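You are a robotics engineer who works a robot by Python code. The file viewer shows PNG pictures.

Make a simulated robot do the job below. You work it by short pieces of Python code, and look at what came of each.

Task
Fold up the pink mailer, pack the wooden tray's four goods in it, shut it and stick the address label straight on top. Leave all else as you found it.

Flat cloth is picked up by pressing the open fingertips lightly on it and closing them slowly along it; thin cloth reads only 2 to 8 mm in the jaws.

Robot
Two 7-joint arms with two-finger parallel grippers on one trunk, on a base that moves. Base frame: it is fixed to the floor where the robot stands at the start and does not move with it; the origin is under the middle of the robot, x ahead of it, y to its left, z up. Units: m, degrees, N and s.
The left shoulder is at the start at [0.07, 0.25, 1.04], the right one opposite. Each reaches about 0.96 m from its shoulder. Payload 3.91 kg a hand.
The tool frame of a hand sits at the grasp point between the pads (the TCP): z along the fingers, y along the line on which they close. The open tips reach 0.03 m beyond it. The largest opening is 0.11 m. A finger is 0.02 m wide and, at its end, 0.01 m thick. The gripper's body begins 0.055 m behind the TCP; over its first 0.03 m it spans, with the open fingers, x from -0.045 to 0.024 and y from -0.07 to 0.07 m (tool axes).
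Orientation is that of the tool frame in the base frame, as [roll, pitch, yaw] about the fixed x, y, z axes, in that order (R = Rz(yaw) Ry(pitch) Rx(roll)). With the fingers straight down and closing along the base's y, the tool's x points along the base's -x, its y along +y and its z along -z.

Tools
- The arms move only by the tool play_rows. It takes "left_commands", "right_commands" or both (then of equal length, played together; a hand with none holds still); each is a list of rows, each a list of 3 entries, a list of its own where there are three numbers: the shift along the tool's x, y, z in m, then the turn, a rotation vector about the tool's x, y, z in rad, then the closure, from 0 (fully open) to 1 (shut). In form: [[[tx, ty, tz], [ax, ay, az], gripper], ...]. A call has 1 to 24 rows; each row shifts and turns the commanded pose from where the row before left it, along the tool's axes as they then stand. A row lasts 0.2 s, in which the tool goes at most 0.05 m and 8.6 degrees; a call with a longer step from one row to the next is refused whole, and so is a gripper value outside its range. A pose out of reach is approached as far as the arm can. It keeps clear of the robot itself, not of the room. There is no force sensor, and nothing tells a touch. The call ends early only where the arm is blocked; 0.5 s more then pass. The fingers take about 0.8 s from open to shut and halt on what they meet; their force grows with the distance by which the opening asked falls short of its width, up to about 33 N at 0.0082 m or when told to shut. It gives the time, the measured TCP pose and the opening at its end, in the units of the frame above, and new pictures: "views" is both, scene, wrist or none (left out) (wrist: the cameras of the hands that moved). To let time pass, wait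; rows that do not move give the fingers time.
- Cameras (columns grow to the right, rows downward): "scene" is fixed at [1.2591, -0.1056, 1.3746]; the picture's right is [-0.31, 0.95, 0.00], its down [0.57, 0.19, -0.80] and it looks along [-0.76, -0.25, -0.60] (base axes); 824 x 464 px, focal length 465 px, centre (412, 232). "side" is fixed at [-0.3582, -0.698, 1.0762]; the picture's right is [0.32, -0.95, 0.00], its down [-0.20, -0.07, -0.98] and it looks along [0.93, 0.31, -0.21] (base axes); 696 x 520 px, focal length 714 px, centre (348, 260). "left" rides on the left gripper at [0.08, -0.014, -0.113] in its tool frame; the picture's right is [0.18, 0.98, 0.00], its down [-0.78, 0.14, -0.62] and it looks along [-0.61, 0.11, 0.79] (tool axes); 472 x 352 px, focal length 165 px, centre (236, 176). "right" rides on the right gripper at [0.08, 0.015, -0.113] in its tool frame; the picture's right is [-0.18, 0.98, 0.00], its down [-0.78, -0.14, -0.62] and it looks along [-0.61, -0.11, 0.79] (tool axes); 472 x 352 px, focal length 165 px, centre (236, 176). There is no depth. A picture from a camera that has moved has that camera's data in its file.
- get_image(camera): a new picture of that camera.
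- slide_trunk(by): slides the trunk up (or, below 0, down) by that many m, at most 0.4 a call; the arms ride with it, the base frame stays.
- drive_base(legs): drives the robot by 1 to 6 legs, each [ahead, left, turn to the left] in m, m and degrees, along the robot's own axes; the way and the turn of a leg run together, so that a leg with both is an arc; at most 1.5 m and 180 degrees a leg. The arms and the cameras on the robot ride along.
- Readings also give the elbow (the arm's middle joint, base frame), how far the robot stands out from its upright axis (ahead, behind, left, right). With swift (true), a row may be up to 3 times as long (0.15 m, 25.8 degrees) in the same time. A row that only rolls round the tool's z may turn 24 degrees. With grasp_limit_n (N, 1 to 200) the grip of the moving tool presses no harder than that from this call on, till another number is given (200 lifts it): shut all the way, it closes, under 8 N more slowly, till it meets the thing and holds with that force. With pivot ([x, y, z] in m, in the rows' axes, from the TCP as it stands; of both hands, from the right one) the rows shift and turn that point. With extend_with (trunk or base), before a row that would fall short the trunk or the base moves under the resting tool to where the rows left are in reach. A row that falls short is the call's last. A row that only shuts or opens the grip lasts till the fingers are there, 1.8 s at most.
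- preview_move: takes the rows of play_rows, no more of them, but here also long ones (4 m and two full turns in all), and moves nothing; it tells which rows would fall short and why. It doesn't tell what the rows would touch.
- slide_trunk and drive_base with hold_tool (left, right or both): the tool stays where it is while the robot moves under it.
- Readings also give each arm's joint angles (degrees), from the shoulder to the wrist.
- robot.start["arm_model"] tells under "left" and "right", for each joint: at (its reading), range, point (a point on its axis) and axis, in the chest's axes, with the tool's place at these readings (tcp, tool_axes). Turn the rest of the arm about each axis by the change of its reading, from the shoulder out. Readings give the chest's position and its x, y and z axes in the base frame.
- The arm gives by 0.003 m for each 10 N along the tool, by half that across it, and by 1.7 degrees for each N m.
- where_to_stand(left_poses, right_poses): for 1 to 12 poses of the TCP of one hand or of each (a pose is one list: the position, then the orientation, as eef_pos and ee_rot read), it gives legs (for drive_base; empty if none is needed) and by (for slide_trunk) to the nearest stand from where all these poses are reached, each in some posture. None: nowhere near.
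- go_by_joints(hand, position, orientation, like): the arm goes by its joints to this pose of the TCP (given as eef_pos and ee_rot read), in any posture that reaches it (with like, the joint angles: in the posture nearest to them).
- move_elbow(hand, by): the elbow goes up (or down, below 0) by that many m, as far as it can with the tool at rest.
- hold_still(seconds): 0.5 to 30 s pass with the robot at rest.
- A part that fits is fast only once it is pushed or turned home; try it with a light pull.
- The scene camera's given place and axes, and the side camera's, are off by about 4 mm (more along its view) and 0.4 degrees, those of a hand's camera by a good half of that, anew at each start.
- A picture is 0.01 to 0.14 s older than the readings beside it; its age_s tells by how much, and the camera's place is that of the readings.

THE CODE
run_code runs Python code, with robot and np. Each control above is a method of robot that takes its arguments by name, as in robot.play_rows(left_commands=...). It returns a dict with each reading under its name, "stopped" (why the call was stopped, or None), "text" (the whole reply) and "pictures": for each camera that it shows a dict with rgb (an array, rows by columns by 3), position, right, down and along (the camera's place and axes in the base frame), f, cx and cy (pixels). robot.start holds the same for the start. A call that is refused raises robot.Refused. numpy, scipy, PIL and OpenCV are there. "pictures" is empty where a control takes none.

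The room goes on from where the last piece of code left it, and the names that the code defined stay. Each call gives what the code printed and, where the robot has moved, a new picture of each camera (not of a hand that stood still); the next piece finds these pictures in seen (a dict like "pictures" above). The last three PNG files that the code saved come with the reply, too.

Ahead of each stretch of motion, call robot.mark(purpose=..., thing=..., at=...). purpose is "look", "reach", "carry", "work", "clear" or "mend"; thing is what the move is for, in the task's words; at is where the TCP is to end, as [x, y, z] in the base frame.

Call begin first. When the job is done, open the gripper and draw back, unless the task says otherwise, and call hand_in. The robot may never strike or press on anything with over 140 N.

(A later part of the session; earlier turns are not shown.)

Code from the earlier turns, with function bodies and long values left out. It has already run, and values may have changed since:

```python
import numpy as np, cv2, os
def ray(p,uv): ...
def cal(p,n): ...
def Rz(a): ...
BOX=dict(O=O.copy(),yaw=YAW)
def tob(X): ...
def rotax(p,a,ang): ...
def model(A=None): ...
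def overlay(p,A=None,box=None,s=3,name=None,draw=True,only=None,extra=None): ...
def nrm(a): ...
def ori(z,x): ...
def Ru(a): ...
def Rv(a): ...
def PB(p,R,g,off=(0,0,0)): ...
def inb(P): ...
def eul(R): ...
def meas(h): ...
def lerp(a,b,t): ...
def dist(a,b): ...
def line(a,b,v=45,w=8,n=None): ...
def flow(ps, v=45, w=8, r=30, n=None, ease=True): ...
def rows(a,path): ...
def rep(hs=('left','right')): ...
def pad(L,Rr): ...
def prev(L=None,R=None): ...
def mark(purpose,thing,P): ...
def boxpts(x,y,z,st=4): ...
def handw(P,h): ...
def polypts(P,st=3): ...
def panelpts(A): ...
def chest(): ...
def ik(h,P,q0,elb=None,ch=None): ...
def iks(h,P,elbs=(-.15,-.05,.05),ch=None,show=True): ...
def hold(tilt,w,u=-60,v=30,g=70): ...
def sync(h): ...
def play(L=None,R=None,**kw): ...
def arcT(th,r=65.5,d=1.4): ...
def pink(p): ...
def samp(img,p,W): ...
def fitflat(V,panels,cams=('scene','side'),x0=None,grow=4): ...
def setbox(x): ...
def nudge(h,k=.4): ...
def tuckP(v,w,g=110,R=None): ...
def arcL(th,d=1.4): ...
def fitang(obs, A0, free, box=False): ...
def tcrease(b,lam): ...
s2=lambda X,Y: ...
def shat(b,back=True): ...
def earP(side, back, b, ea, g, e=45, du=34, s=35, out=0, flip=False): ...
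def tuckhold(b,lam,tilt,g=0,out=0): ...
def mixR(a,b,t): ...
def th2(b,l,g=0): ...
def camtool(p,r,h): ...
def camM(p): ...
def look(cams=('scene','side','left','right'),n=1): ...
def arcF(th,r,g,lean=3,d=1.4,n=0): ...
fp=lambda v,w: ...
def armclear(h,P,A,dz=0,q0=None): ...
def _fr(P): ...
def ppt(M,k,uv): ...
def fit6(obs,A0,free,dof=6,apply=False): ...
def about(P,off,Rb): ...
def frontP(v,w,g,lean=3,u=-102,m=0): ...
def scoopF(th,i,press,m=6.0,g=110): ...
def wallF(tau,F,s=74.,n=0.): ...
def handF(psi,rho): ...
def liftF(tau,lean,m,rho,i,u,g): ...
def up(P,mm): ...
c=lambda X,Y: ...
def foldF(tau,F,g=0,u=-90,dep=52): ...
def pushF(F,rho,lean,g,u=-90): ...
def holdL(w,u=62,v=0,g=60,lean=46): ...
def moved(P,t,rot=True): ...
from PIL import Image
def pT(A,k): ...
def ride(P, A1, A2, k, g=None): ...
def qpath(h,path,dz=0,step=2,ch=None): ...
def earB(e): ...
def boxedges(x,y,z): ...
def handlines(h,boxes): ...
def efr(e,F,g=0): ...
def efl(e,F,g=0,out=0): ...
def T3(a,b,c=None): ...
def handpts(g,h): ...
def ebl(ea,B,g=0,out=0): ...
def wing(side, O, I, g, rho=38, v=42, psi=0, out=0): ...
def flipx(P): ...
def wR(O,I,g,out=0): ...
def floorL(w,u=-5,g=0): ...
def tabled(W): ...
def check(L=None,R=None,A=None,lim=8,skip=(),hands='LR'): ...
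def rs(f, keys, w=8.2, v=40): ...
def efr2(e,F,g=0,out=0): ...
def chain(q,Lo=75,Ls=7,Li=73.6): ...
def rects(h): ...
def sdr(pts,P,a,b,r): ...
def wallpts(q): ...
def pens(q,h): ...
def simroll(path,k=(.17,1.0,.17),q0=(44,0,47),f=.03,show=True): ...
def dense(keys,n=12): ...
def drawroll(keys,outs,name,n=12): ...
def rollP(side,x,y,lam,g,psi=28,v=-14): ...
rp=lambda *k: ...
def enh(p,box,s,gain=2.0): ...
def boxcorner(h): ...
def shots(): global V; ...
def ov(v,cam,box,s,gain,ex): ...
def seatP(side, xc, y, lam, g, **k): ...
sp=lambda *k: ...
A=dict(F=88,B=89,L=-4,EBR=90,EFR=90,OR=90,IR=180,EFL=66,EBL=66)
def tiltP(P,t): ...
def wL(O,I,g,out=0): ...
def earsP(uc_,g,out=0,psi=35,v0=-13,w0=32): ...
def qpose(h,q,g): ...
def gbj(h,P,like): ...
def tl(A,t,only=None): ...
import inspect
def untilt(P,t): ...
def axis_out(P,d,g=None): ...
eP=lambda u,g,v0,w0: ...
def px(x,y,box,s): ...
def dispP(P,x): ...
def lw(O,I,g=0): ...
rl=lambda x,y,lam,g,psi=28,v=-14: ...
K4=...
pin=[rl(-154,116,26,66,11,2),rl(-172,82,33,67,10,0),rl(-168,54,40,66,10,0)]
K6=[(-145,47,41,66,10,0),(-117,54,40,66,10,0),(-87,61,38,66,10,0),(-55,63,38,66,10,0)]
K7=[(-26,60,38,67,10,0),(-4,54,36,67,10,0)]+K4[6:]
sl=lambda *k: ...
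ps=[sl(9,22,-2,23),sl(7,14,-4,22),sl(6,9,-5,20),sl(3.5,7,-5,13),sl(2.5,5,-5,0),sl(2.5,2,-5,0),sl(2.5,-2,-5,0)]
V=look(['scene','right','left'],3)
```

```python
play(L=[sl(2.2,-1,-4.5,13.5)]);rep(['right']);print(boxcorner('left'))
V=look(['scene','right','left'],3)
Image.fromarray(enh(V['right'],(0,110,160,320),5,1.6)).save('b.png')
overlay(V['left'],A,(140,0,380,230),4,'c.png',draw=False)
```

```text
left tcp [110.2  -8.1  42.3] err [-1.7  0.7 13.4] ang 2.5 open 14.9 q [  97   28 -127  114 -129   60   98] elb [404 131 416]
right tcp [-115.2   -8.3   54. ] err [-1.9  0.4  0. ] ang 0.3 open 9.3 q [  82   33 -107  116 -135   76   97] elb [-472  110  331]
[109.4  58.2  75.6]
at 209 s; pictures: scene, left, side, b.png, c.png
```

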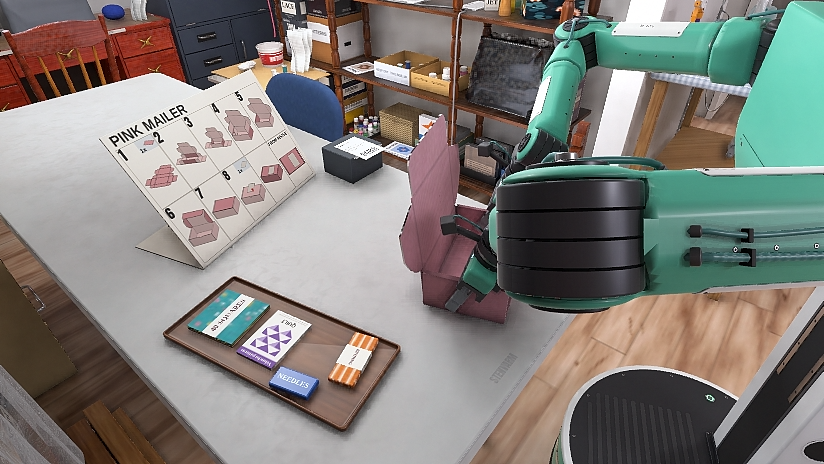

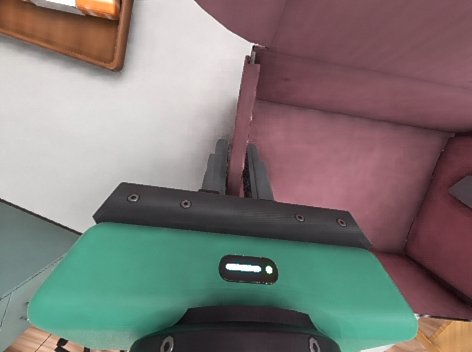

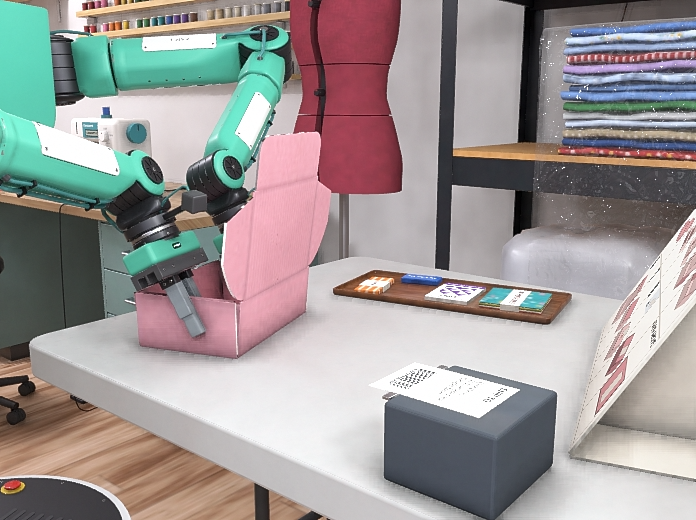

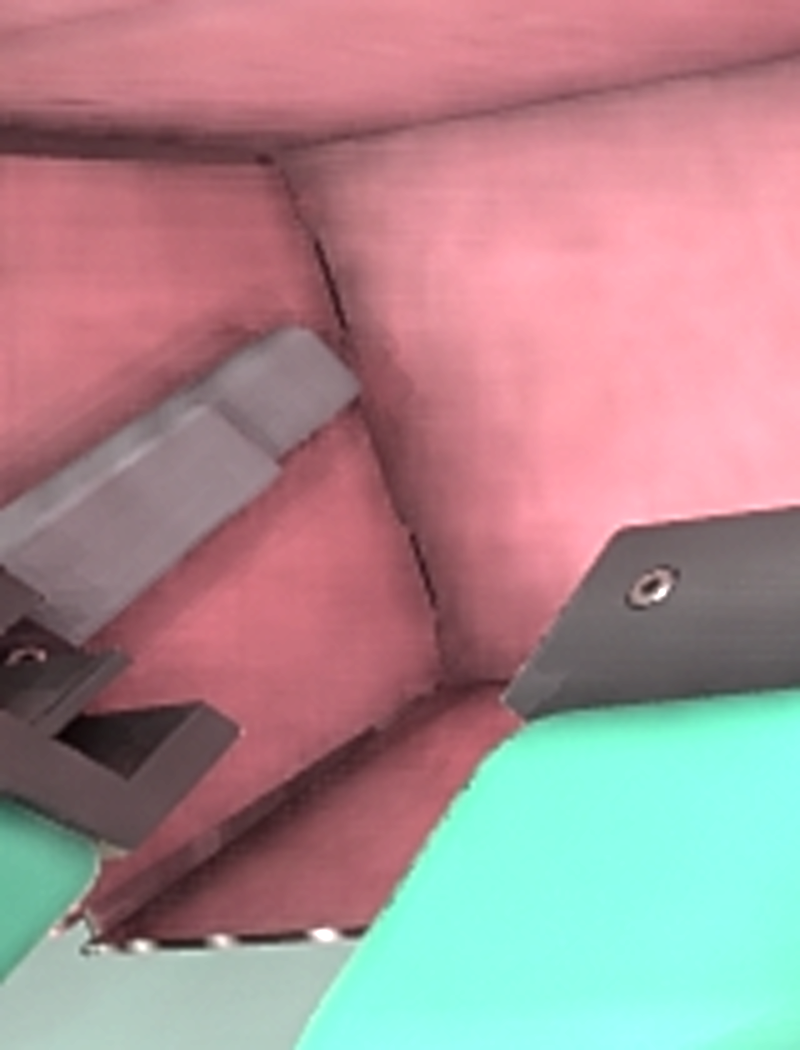

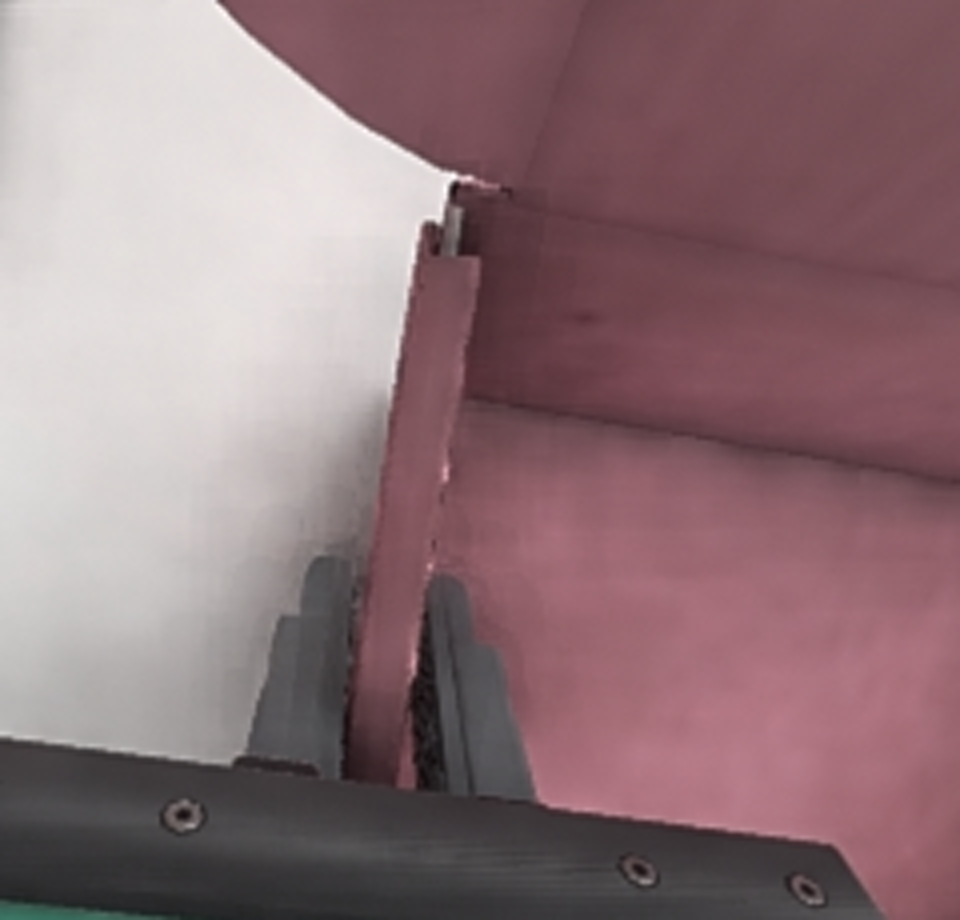

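```python
V=look(['scene','right','left'],8)
a=enh(V['left'],(235,38,275,78),14,1.7);b=enh(V['right'],(198,30,238,70),14,1.7)
Image.fromarray(np.hstack([a,b])).save('a.png')
a=enh(V['right'],(40,130,110,255),8,1.7);b=enh(V['left'],(380,125,460,250),8,2.2)
Image.fromarray(np.hstack([a,b])).save('b.png')
```

```text
at 209 s; pictures: a.png, b.png
```

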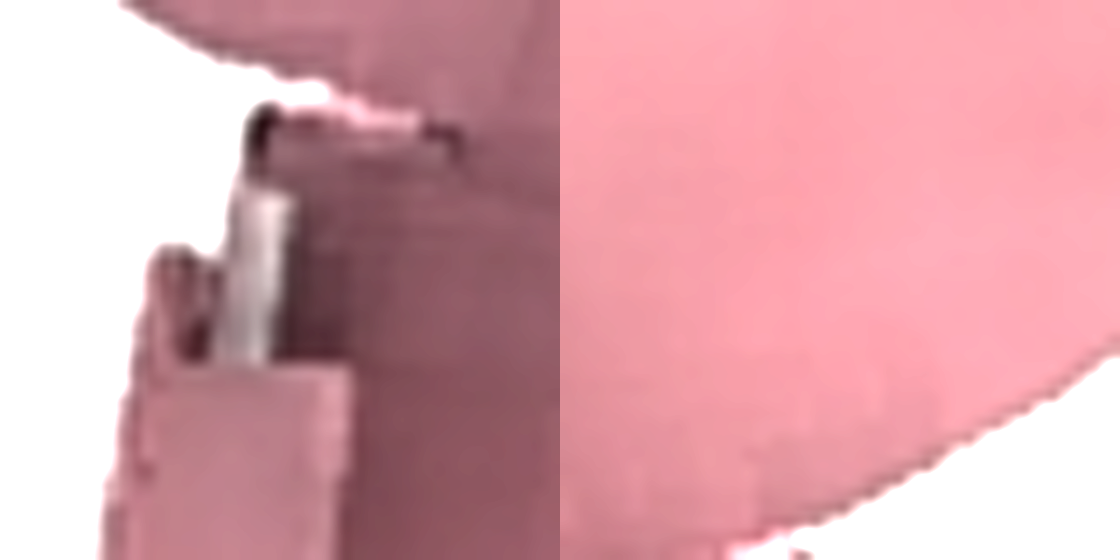

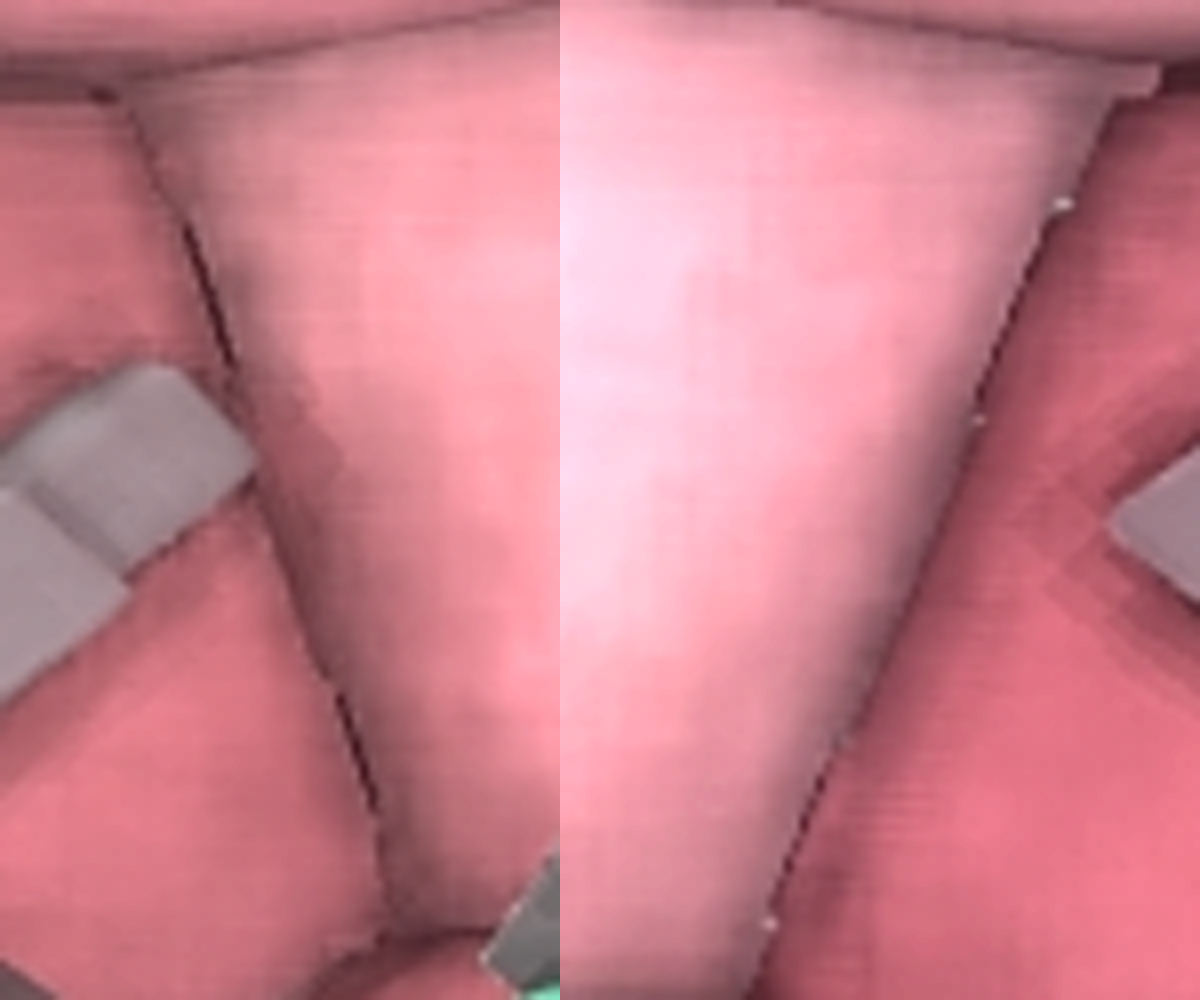

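```python
a=enh(V['left'],(235,38,275,78),14,1.7);b=enh(V['right'],(198,62,238,102),14,1.7)
Image.fromarray(np.hstack([a,b])).save('a.png')
def onv(p,pxy,v):
    o=tob(p['position']);d=Rz(BOX['yaw']).T@ray(p,np.array(pxy,float));return np.round(o+d*(v-o[1])/d[1],1)
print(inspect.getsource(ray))
print(tob(V['left']['position']),tob(V['right']['position']))
for q in [(175,367),(352,366),(160,245),(195,245)]: print(q,onv(V['left'],px(*q,(235,38),14),-70 if q[1]>300 else -75))
```

```text
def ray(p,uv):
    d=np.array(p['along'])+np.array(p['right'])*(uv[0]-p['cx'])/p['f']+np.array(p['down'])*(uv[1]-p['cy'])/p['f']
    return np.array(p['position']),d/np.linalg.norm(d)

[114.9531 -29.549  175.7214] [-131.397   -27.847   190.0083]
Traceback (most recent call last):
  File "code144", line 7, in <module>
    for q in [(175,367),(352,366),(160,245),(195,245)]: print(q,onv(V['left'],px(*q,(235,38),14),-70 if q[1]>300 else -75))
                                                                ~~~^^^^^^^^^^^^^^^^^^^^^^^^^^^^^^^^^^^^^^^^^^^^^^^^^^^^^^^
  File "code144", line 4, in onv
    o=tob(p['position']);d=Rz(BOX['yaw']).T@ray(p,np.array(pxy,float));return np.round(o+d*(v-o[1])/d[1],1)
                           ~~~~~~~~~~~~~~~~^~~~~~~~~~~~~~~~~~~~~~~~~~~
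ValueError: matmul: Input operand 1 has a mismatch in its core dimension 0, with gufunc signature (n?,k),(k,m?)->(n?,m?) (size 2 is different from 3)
at 209 s; pictures: a.png
```

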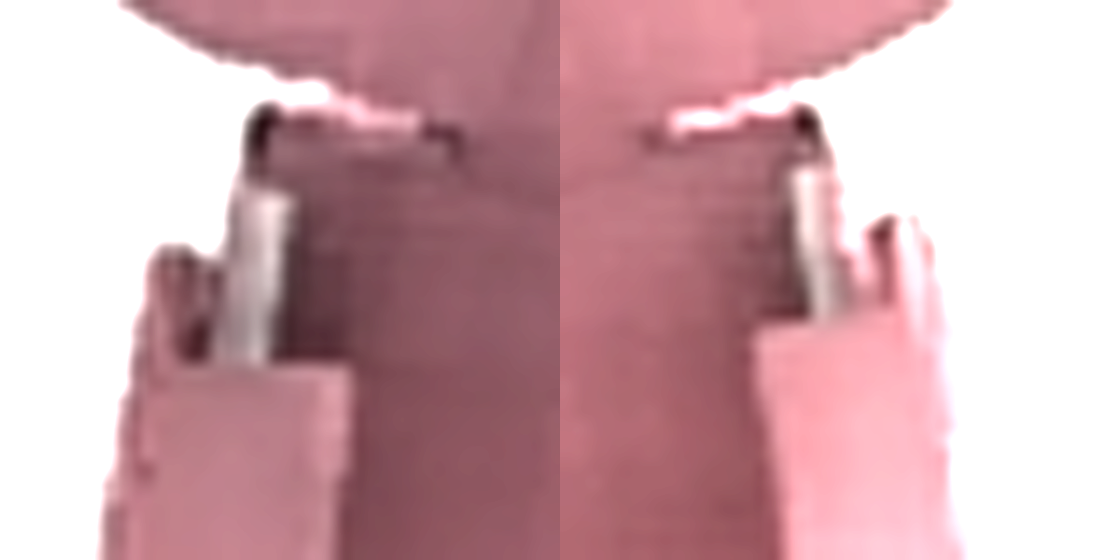

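```python
play(L=[sl(2.2,5.5,-4.5,13.5),sl(2.2,5.5,-4.5,0)]);rep(['right']);print(boxcorner('left'))
V=look(['right','left'],6)
a=enh(V['left'],(235,34,275,74),14,1.7);b=enh(V['right'],(198,62,238,102),14,1.7)
Image.fromarray(np.hstack([a,b])).save('a.png')
a=enh(V['right'],(40,130,110,255),8,1.7);b=enh(V['left'],(380,125,460,250),8,2.2)
Image.fromarray(np.hstack([a,b])).save('b.png')
```

```text
left tcp [111.4  -8.1  42.3] err [-0.5  0.7  6.9] ang 3.3 open 9.9 q [  97   28 -126  114 -129   60   99] elb [410 130 414]
right tcp [-115.6   -8.    54.5] err [-2.3  0.7  0.5] ang 0.4 open 9.3 q [  82   33 -107  117 -136   76   97] elb [-472  110  331]
[110.5  58.2  75.7]
at 210 s; pictures: scene, left, side, a.png, b.png
```

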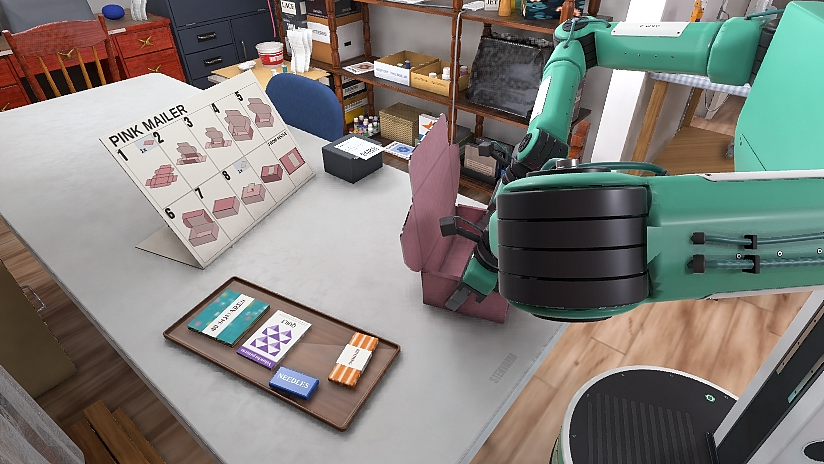

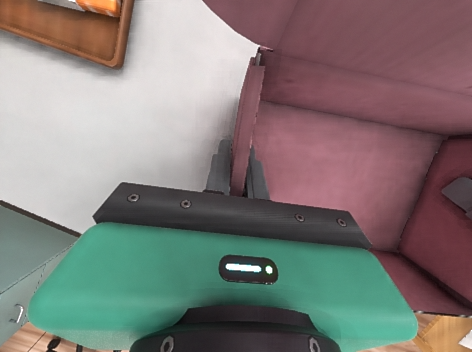

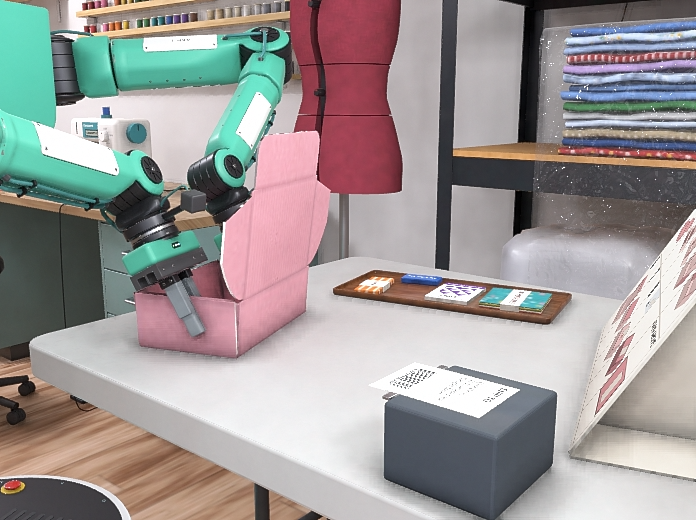

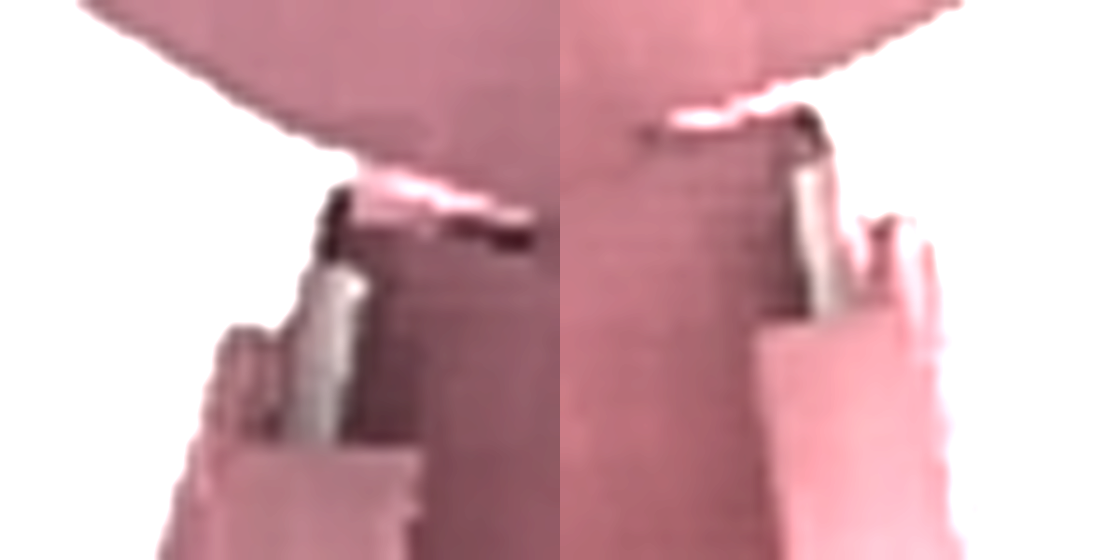

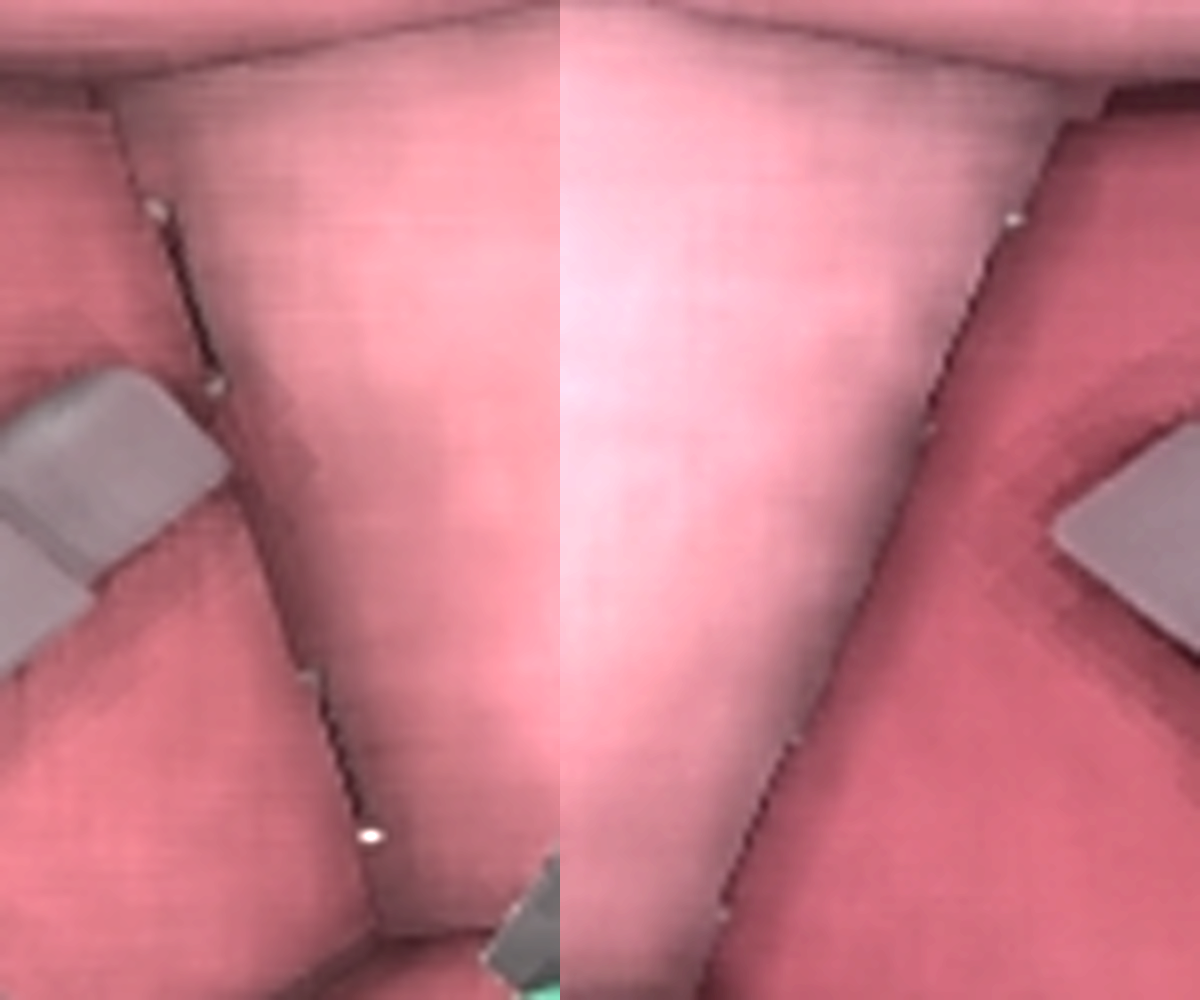

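```python
play(L=[sl(2.2,1.5,-4.5,0),sl(2.2,-2,-4.5,0),sl(2.2,-2,-4.5,0)],grasp_limit_n=10);rep(['right']);print(boxcorner('left'))
V=look(['right','left'],6)
a=enh(V['left'],(235,34,275,74),14,1.7);b=enh(V['right'],(198,62,238,102),14,1.7)
Image.fromarray(np.hstack([a,b])).save('a.png')
a=enh(V['right'],(40,130,110,255),8,1.7);b=enh(V['left'],(380,125,460,250),8,2.2)
Image.fromarray(np.hstack([a,b])).save('b.png')
```

```text
left tcp [110.9  -8.8  39.9] err [-1. -0. 12.] ang 2.7 open 11.0 q [  96   28 -126  114 -129   60   98] elb [409 130 414]
right tcp [-115.6   -8.4   54. ] err [-2.3  0.3  0. ] ang 0.3 open 9.3 q [  82   33 -107  116 -135   76   97] elb [-472  110  331]
[109.8  57.4  73.4]
at 210 s; pictures: scene, side, a.png, b.png
```

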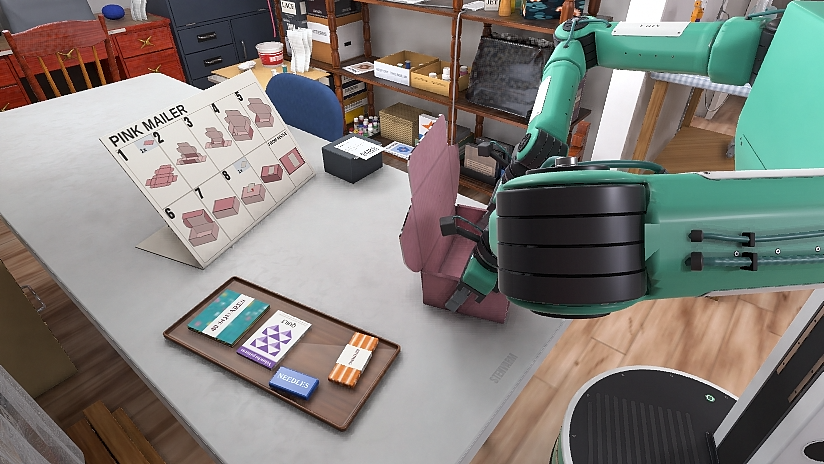

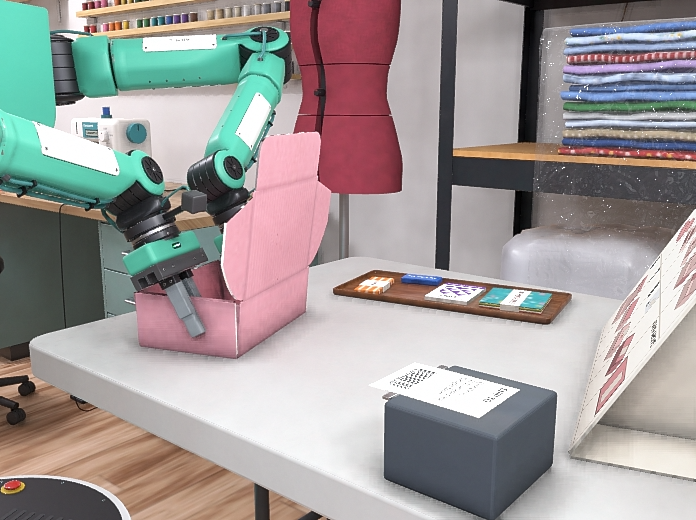

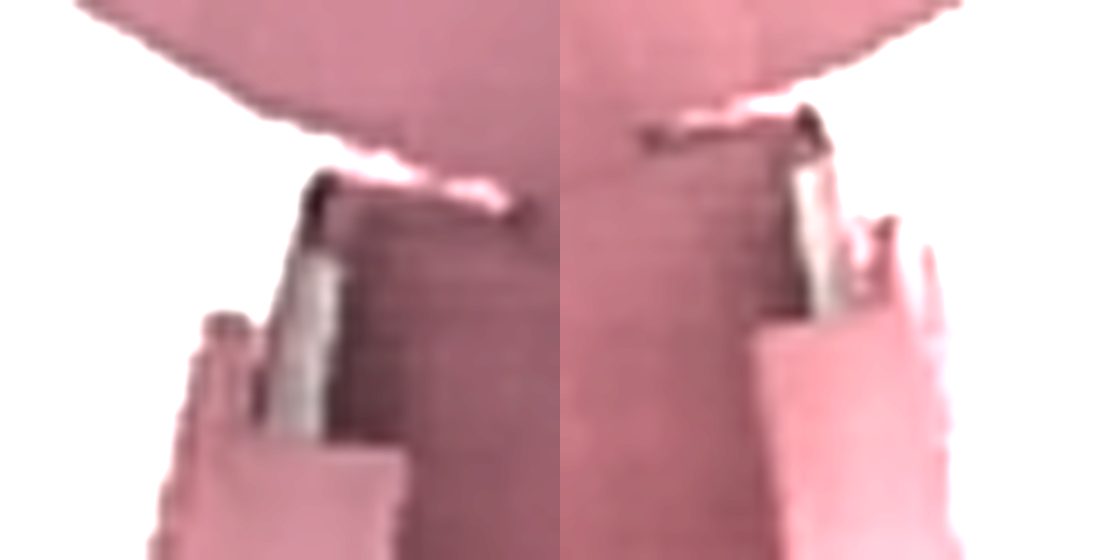

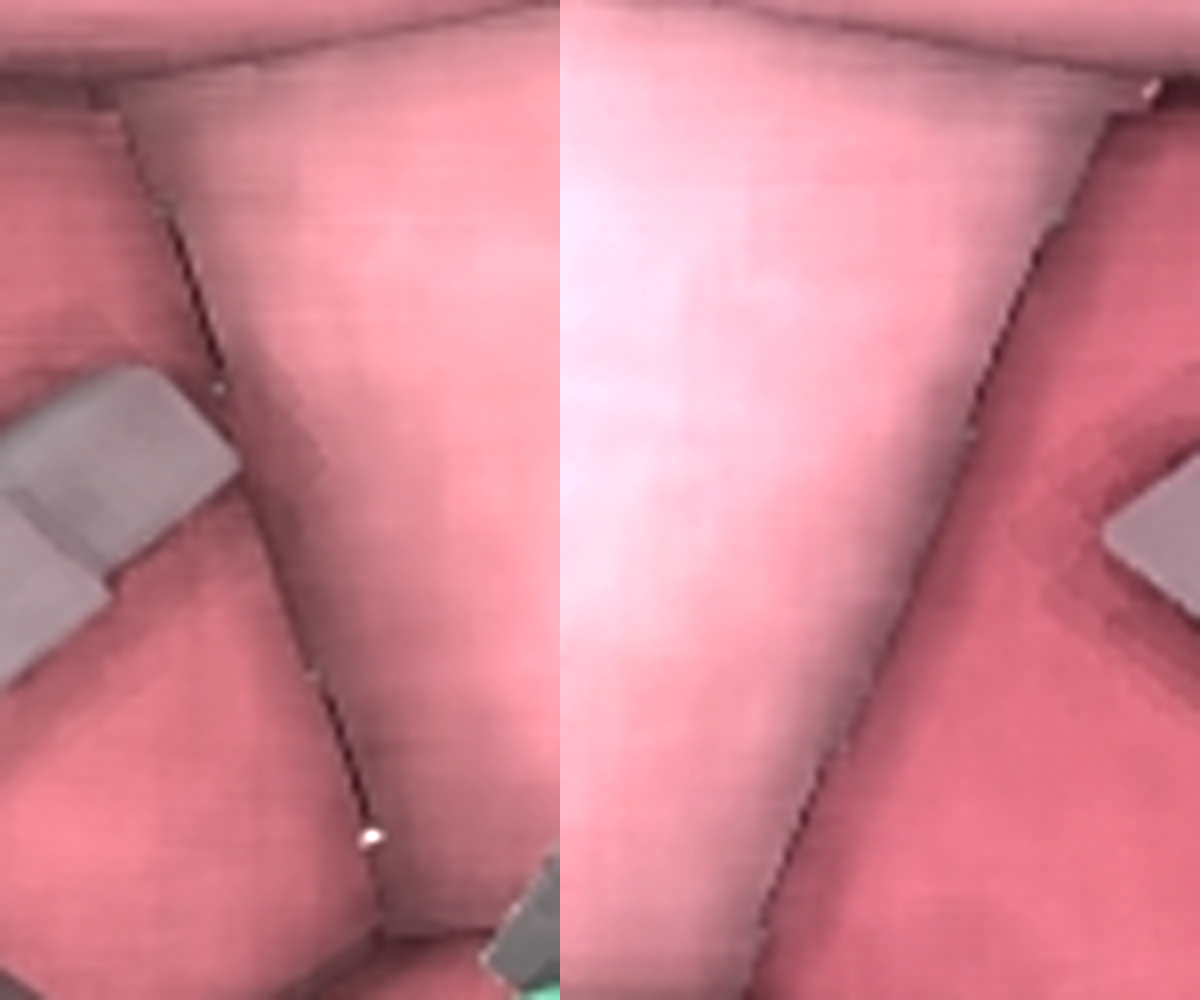

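```python
def tabs():
    global V
    V=look(['right','left'],6)
    a=enh(V['left'],(235,30,275,70),14,1.7);b=enh(V['right'],(198,62,238,102),14,1.7)
    Image.fromarray(np.hstack([a,b])).save('a.png')
    a=enh(V['right'],(40,130,110,255),8,1.7);b=enh(V['left'],(380,125,460,250),8,2.2)
    Image.fromarray(np.hstack([a,b])).save('b.png')
play(L=[sl(1.0,-2,-4.5,0),sl(1.0,-2,-4.5,0)],grasp_limit_n=200);rep(['right']);print(boxcorner('left'))
tabs()
```

```text
left tcp [110.9  -8.8  39.9] err [-2.2 -0.  12. ] ang 3.3 open 10.0 q [  96   28 -126  114 -129   60   98] elb [412 135 412]
right tcp [-115.6   -8.4   54. ] err [-2.3  0.3  0. ] ang 0.3 open 9.3 q [  82   33 -107  116 -135   76   97] elb [-472  110  331]
[109.9  57.4  73.5]
at 211 s; pictures: scene, side, a.png, b.png
```

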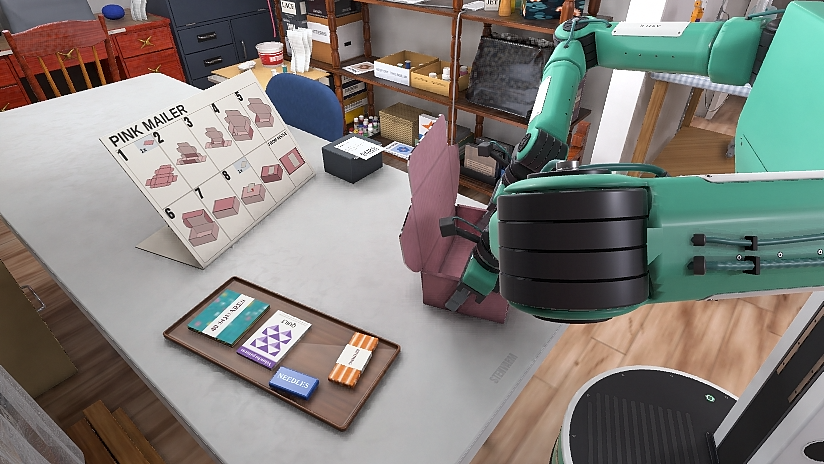

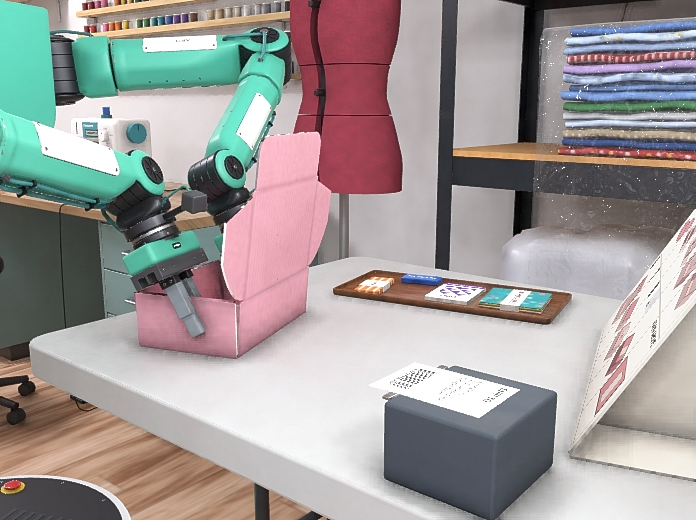

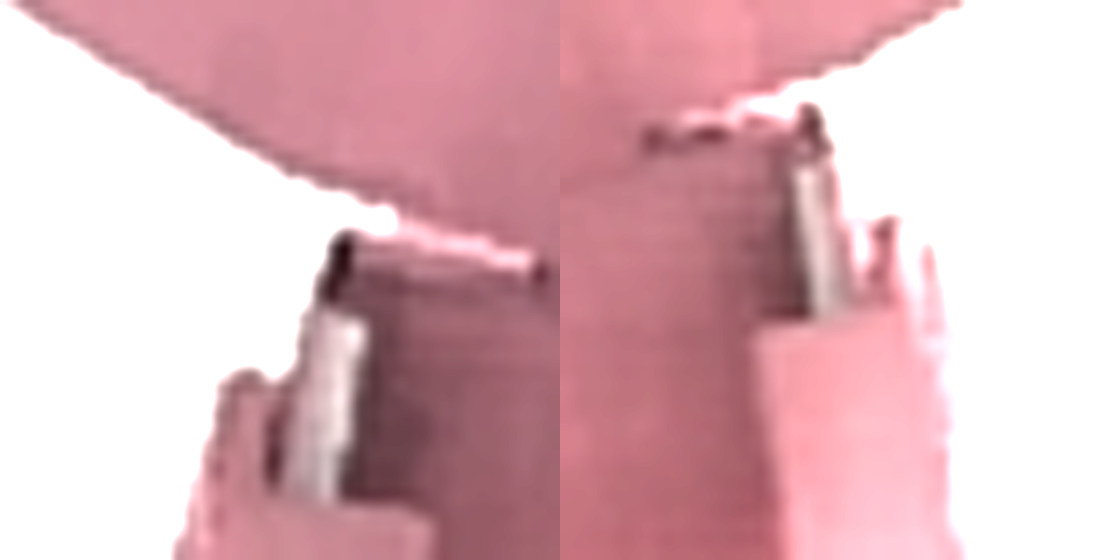

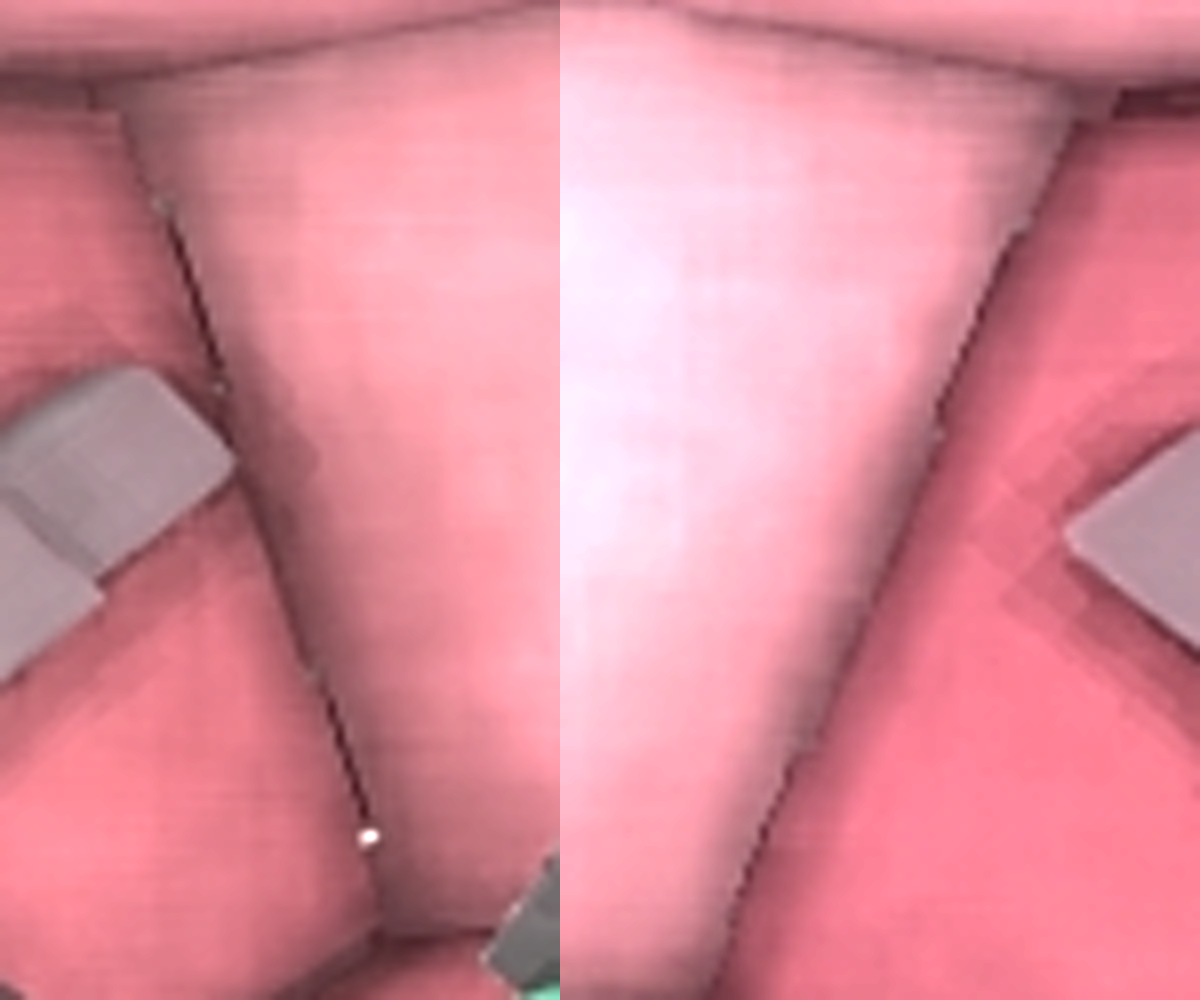

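```python
play(L=[sl(1.2,-2,-4,14)]);rep(['right']);print(boxcorner('left'))
tabs()
```

```text
left tcp [112.2  -8.   39.5] err [-1.   0.8 11.6] ang 2.4 open 14.1 q [  96   28 -126  114 -129   61   98] elb [405 132 411]
right tcp [-115.8   -8.2   54.2] err [-2.5  0.5  0.2] ang 0.4 open 9.3 q [  82   33 -107  116 -135   76   97] elb [-472  110  331]
[110.8  58.2  73. ]
at 212 s; pictures: scene, left, side, a.png, b.png
```

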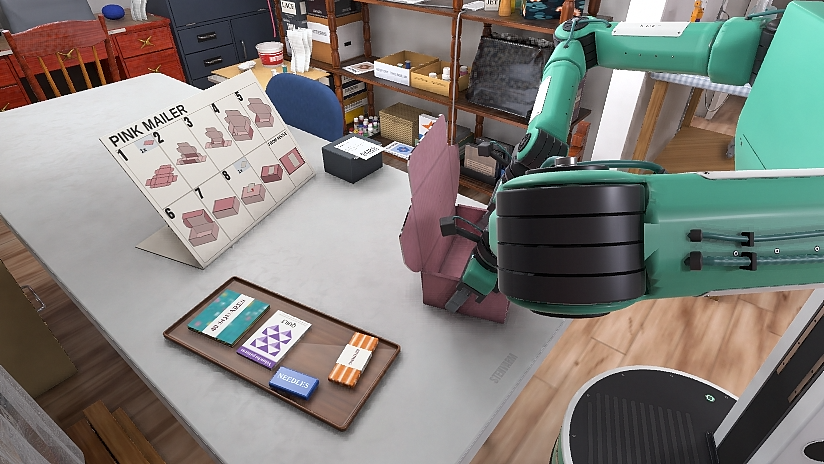

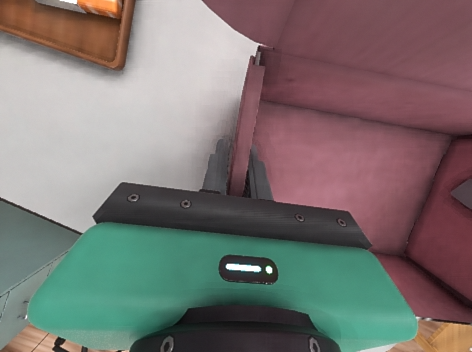

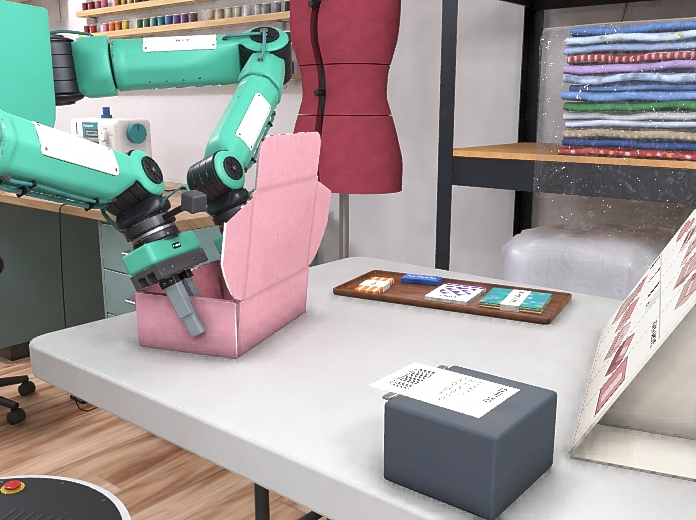

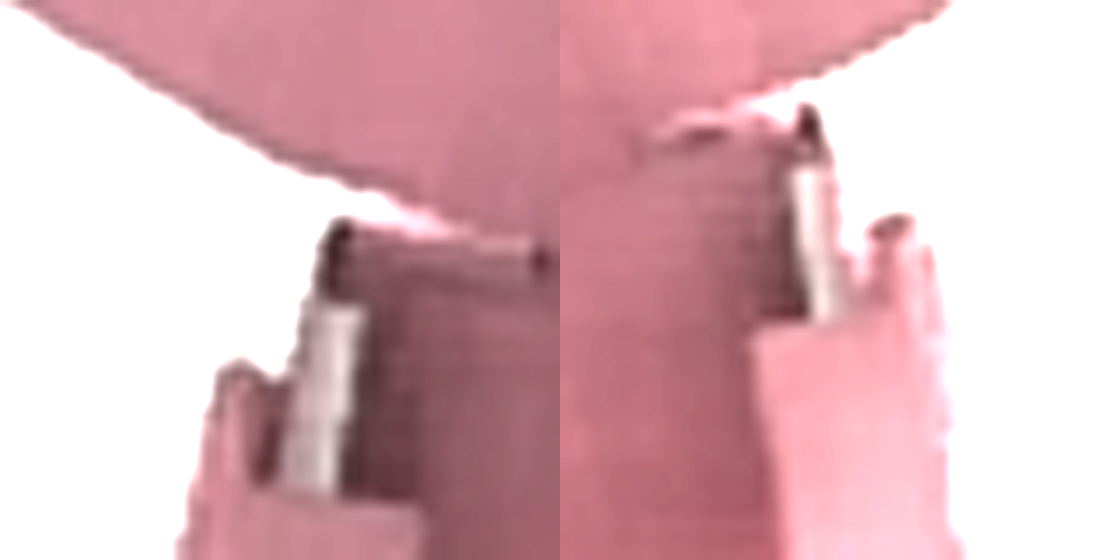

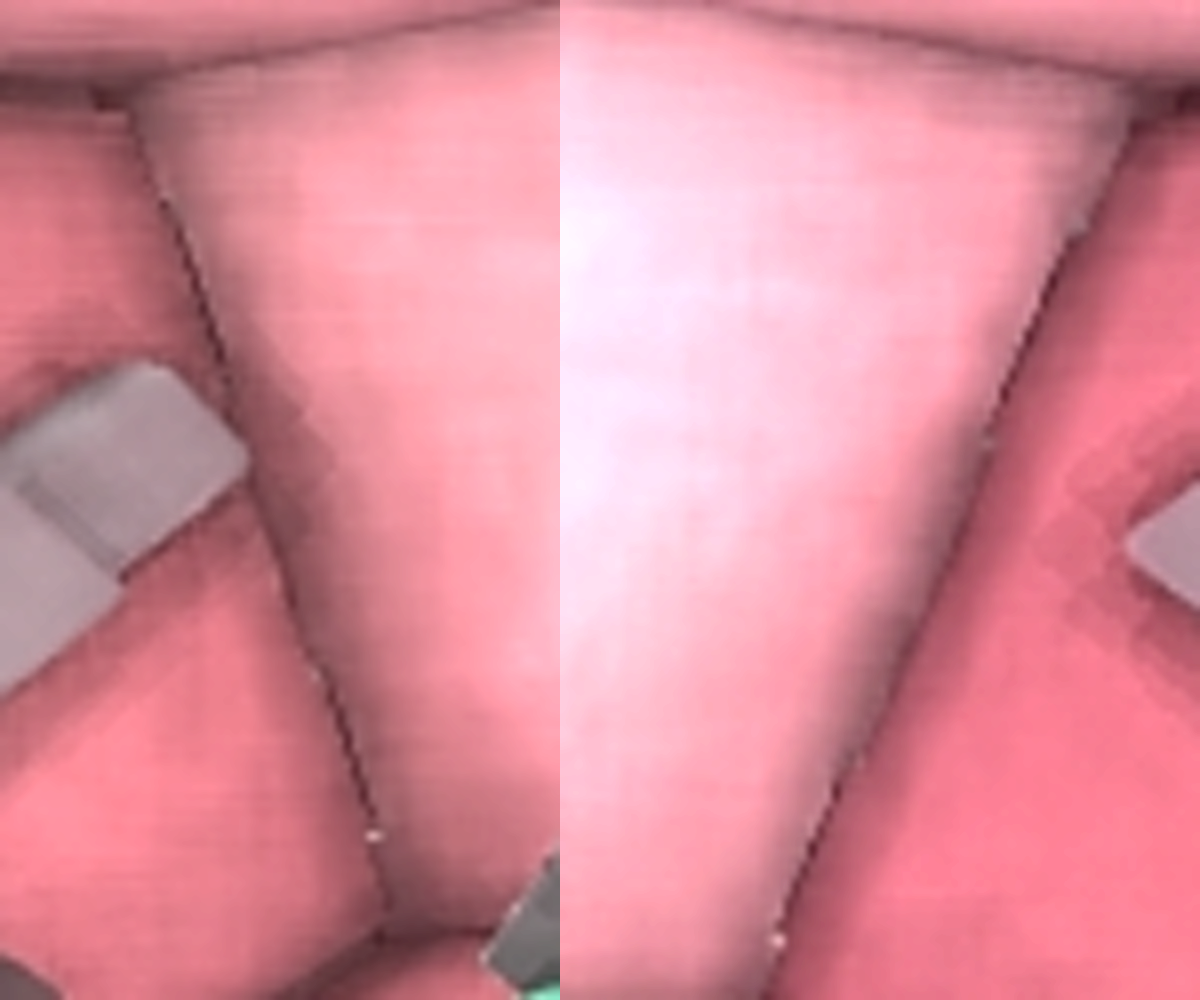

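```python
pl=[sl(2,6,-3,22),sl(3,18,-1,30),axis_out(sl(3.2,24,0,36),18)]
mark('clear','left side wall of the pink mailer',pl[-1])
play(L=pl);rep(['right'])
V=look(['scene','right','left'],6)
a=enh(V['right'],(40,130,110,255),8,1.7);b=enh(V['left'],(215,40,295,165),8,1.7)
Image.fromarray(np.hstack([a,b])).save('b.png')
```

```text
left tcp [113.8   0.5  69.6] err [ 0.5  0.8 -0.3] ang 0.3 open 36.0 q [  99   31 -125  118 -130   61  100] elb [429 142 427]
right tcp [-115.    -7.2   56.1] err [-1.7  1.5  2.1] ang 0.2 open 9.3 q [  82   33 -107  117 -135   76   97] elb [-472  110  331]
at 213 s; pictures: scene, left, side, b.png
```

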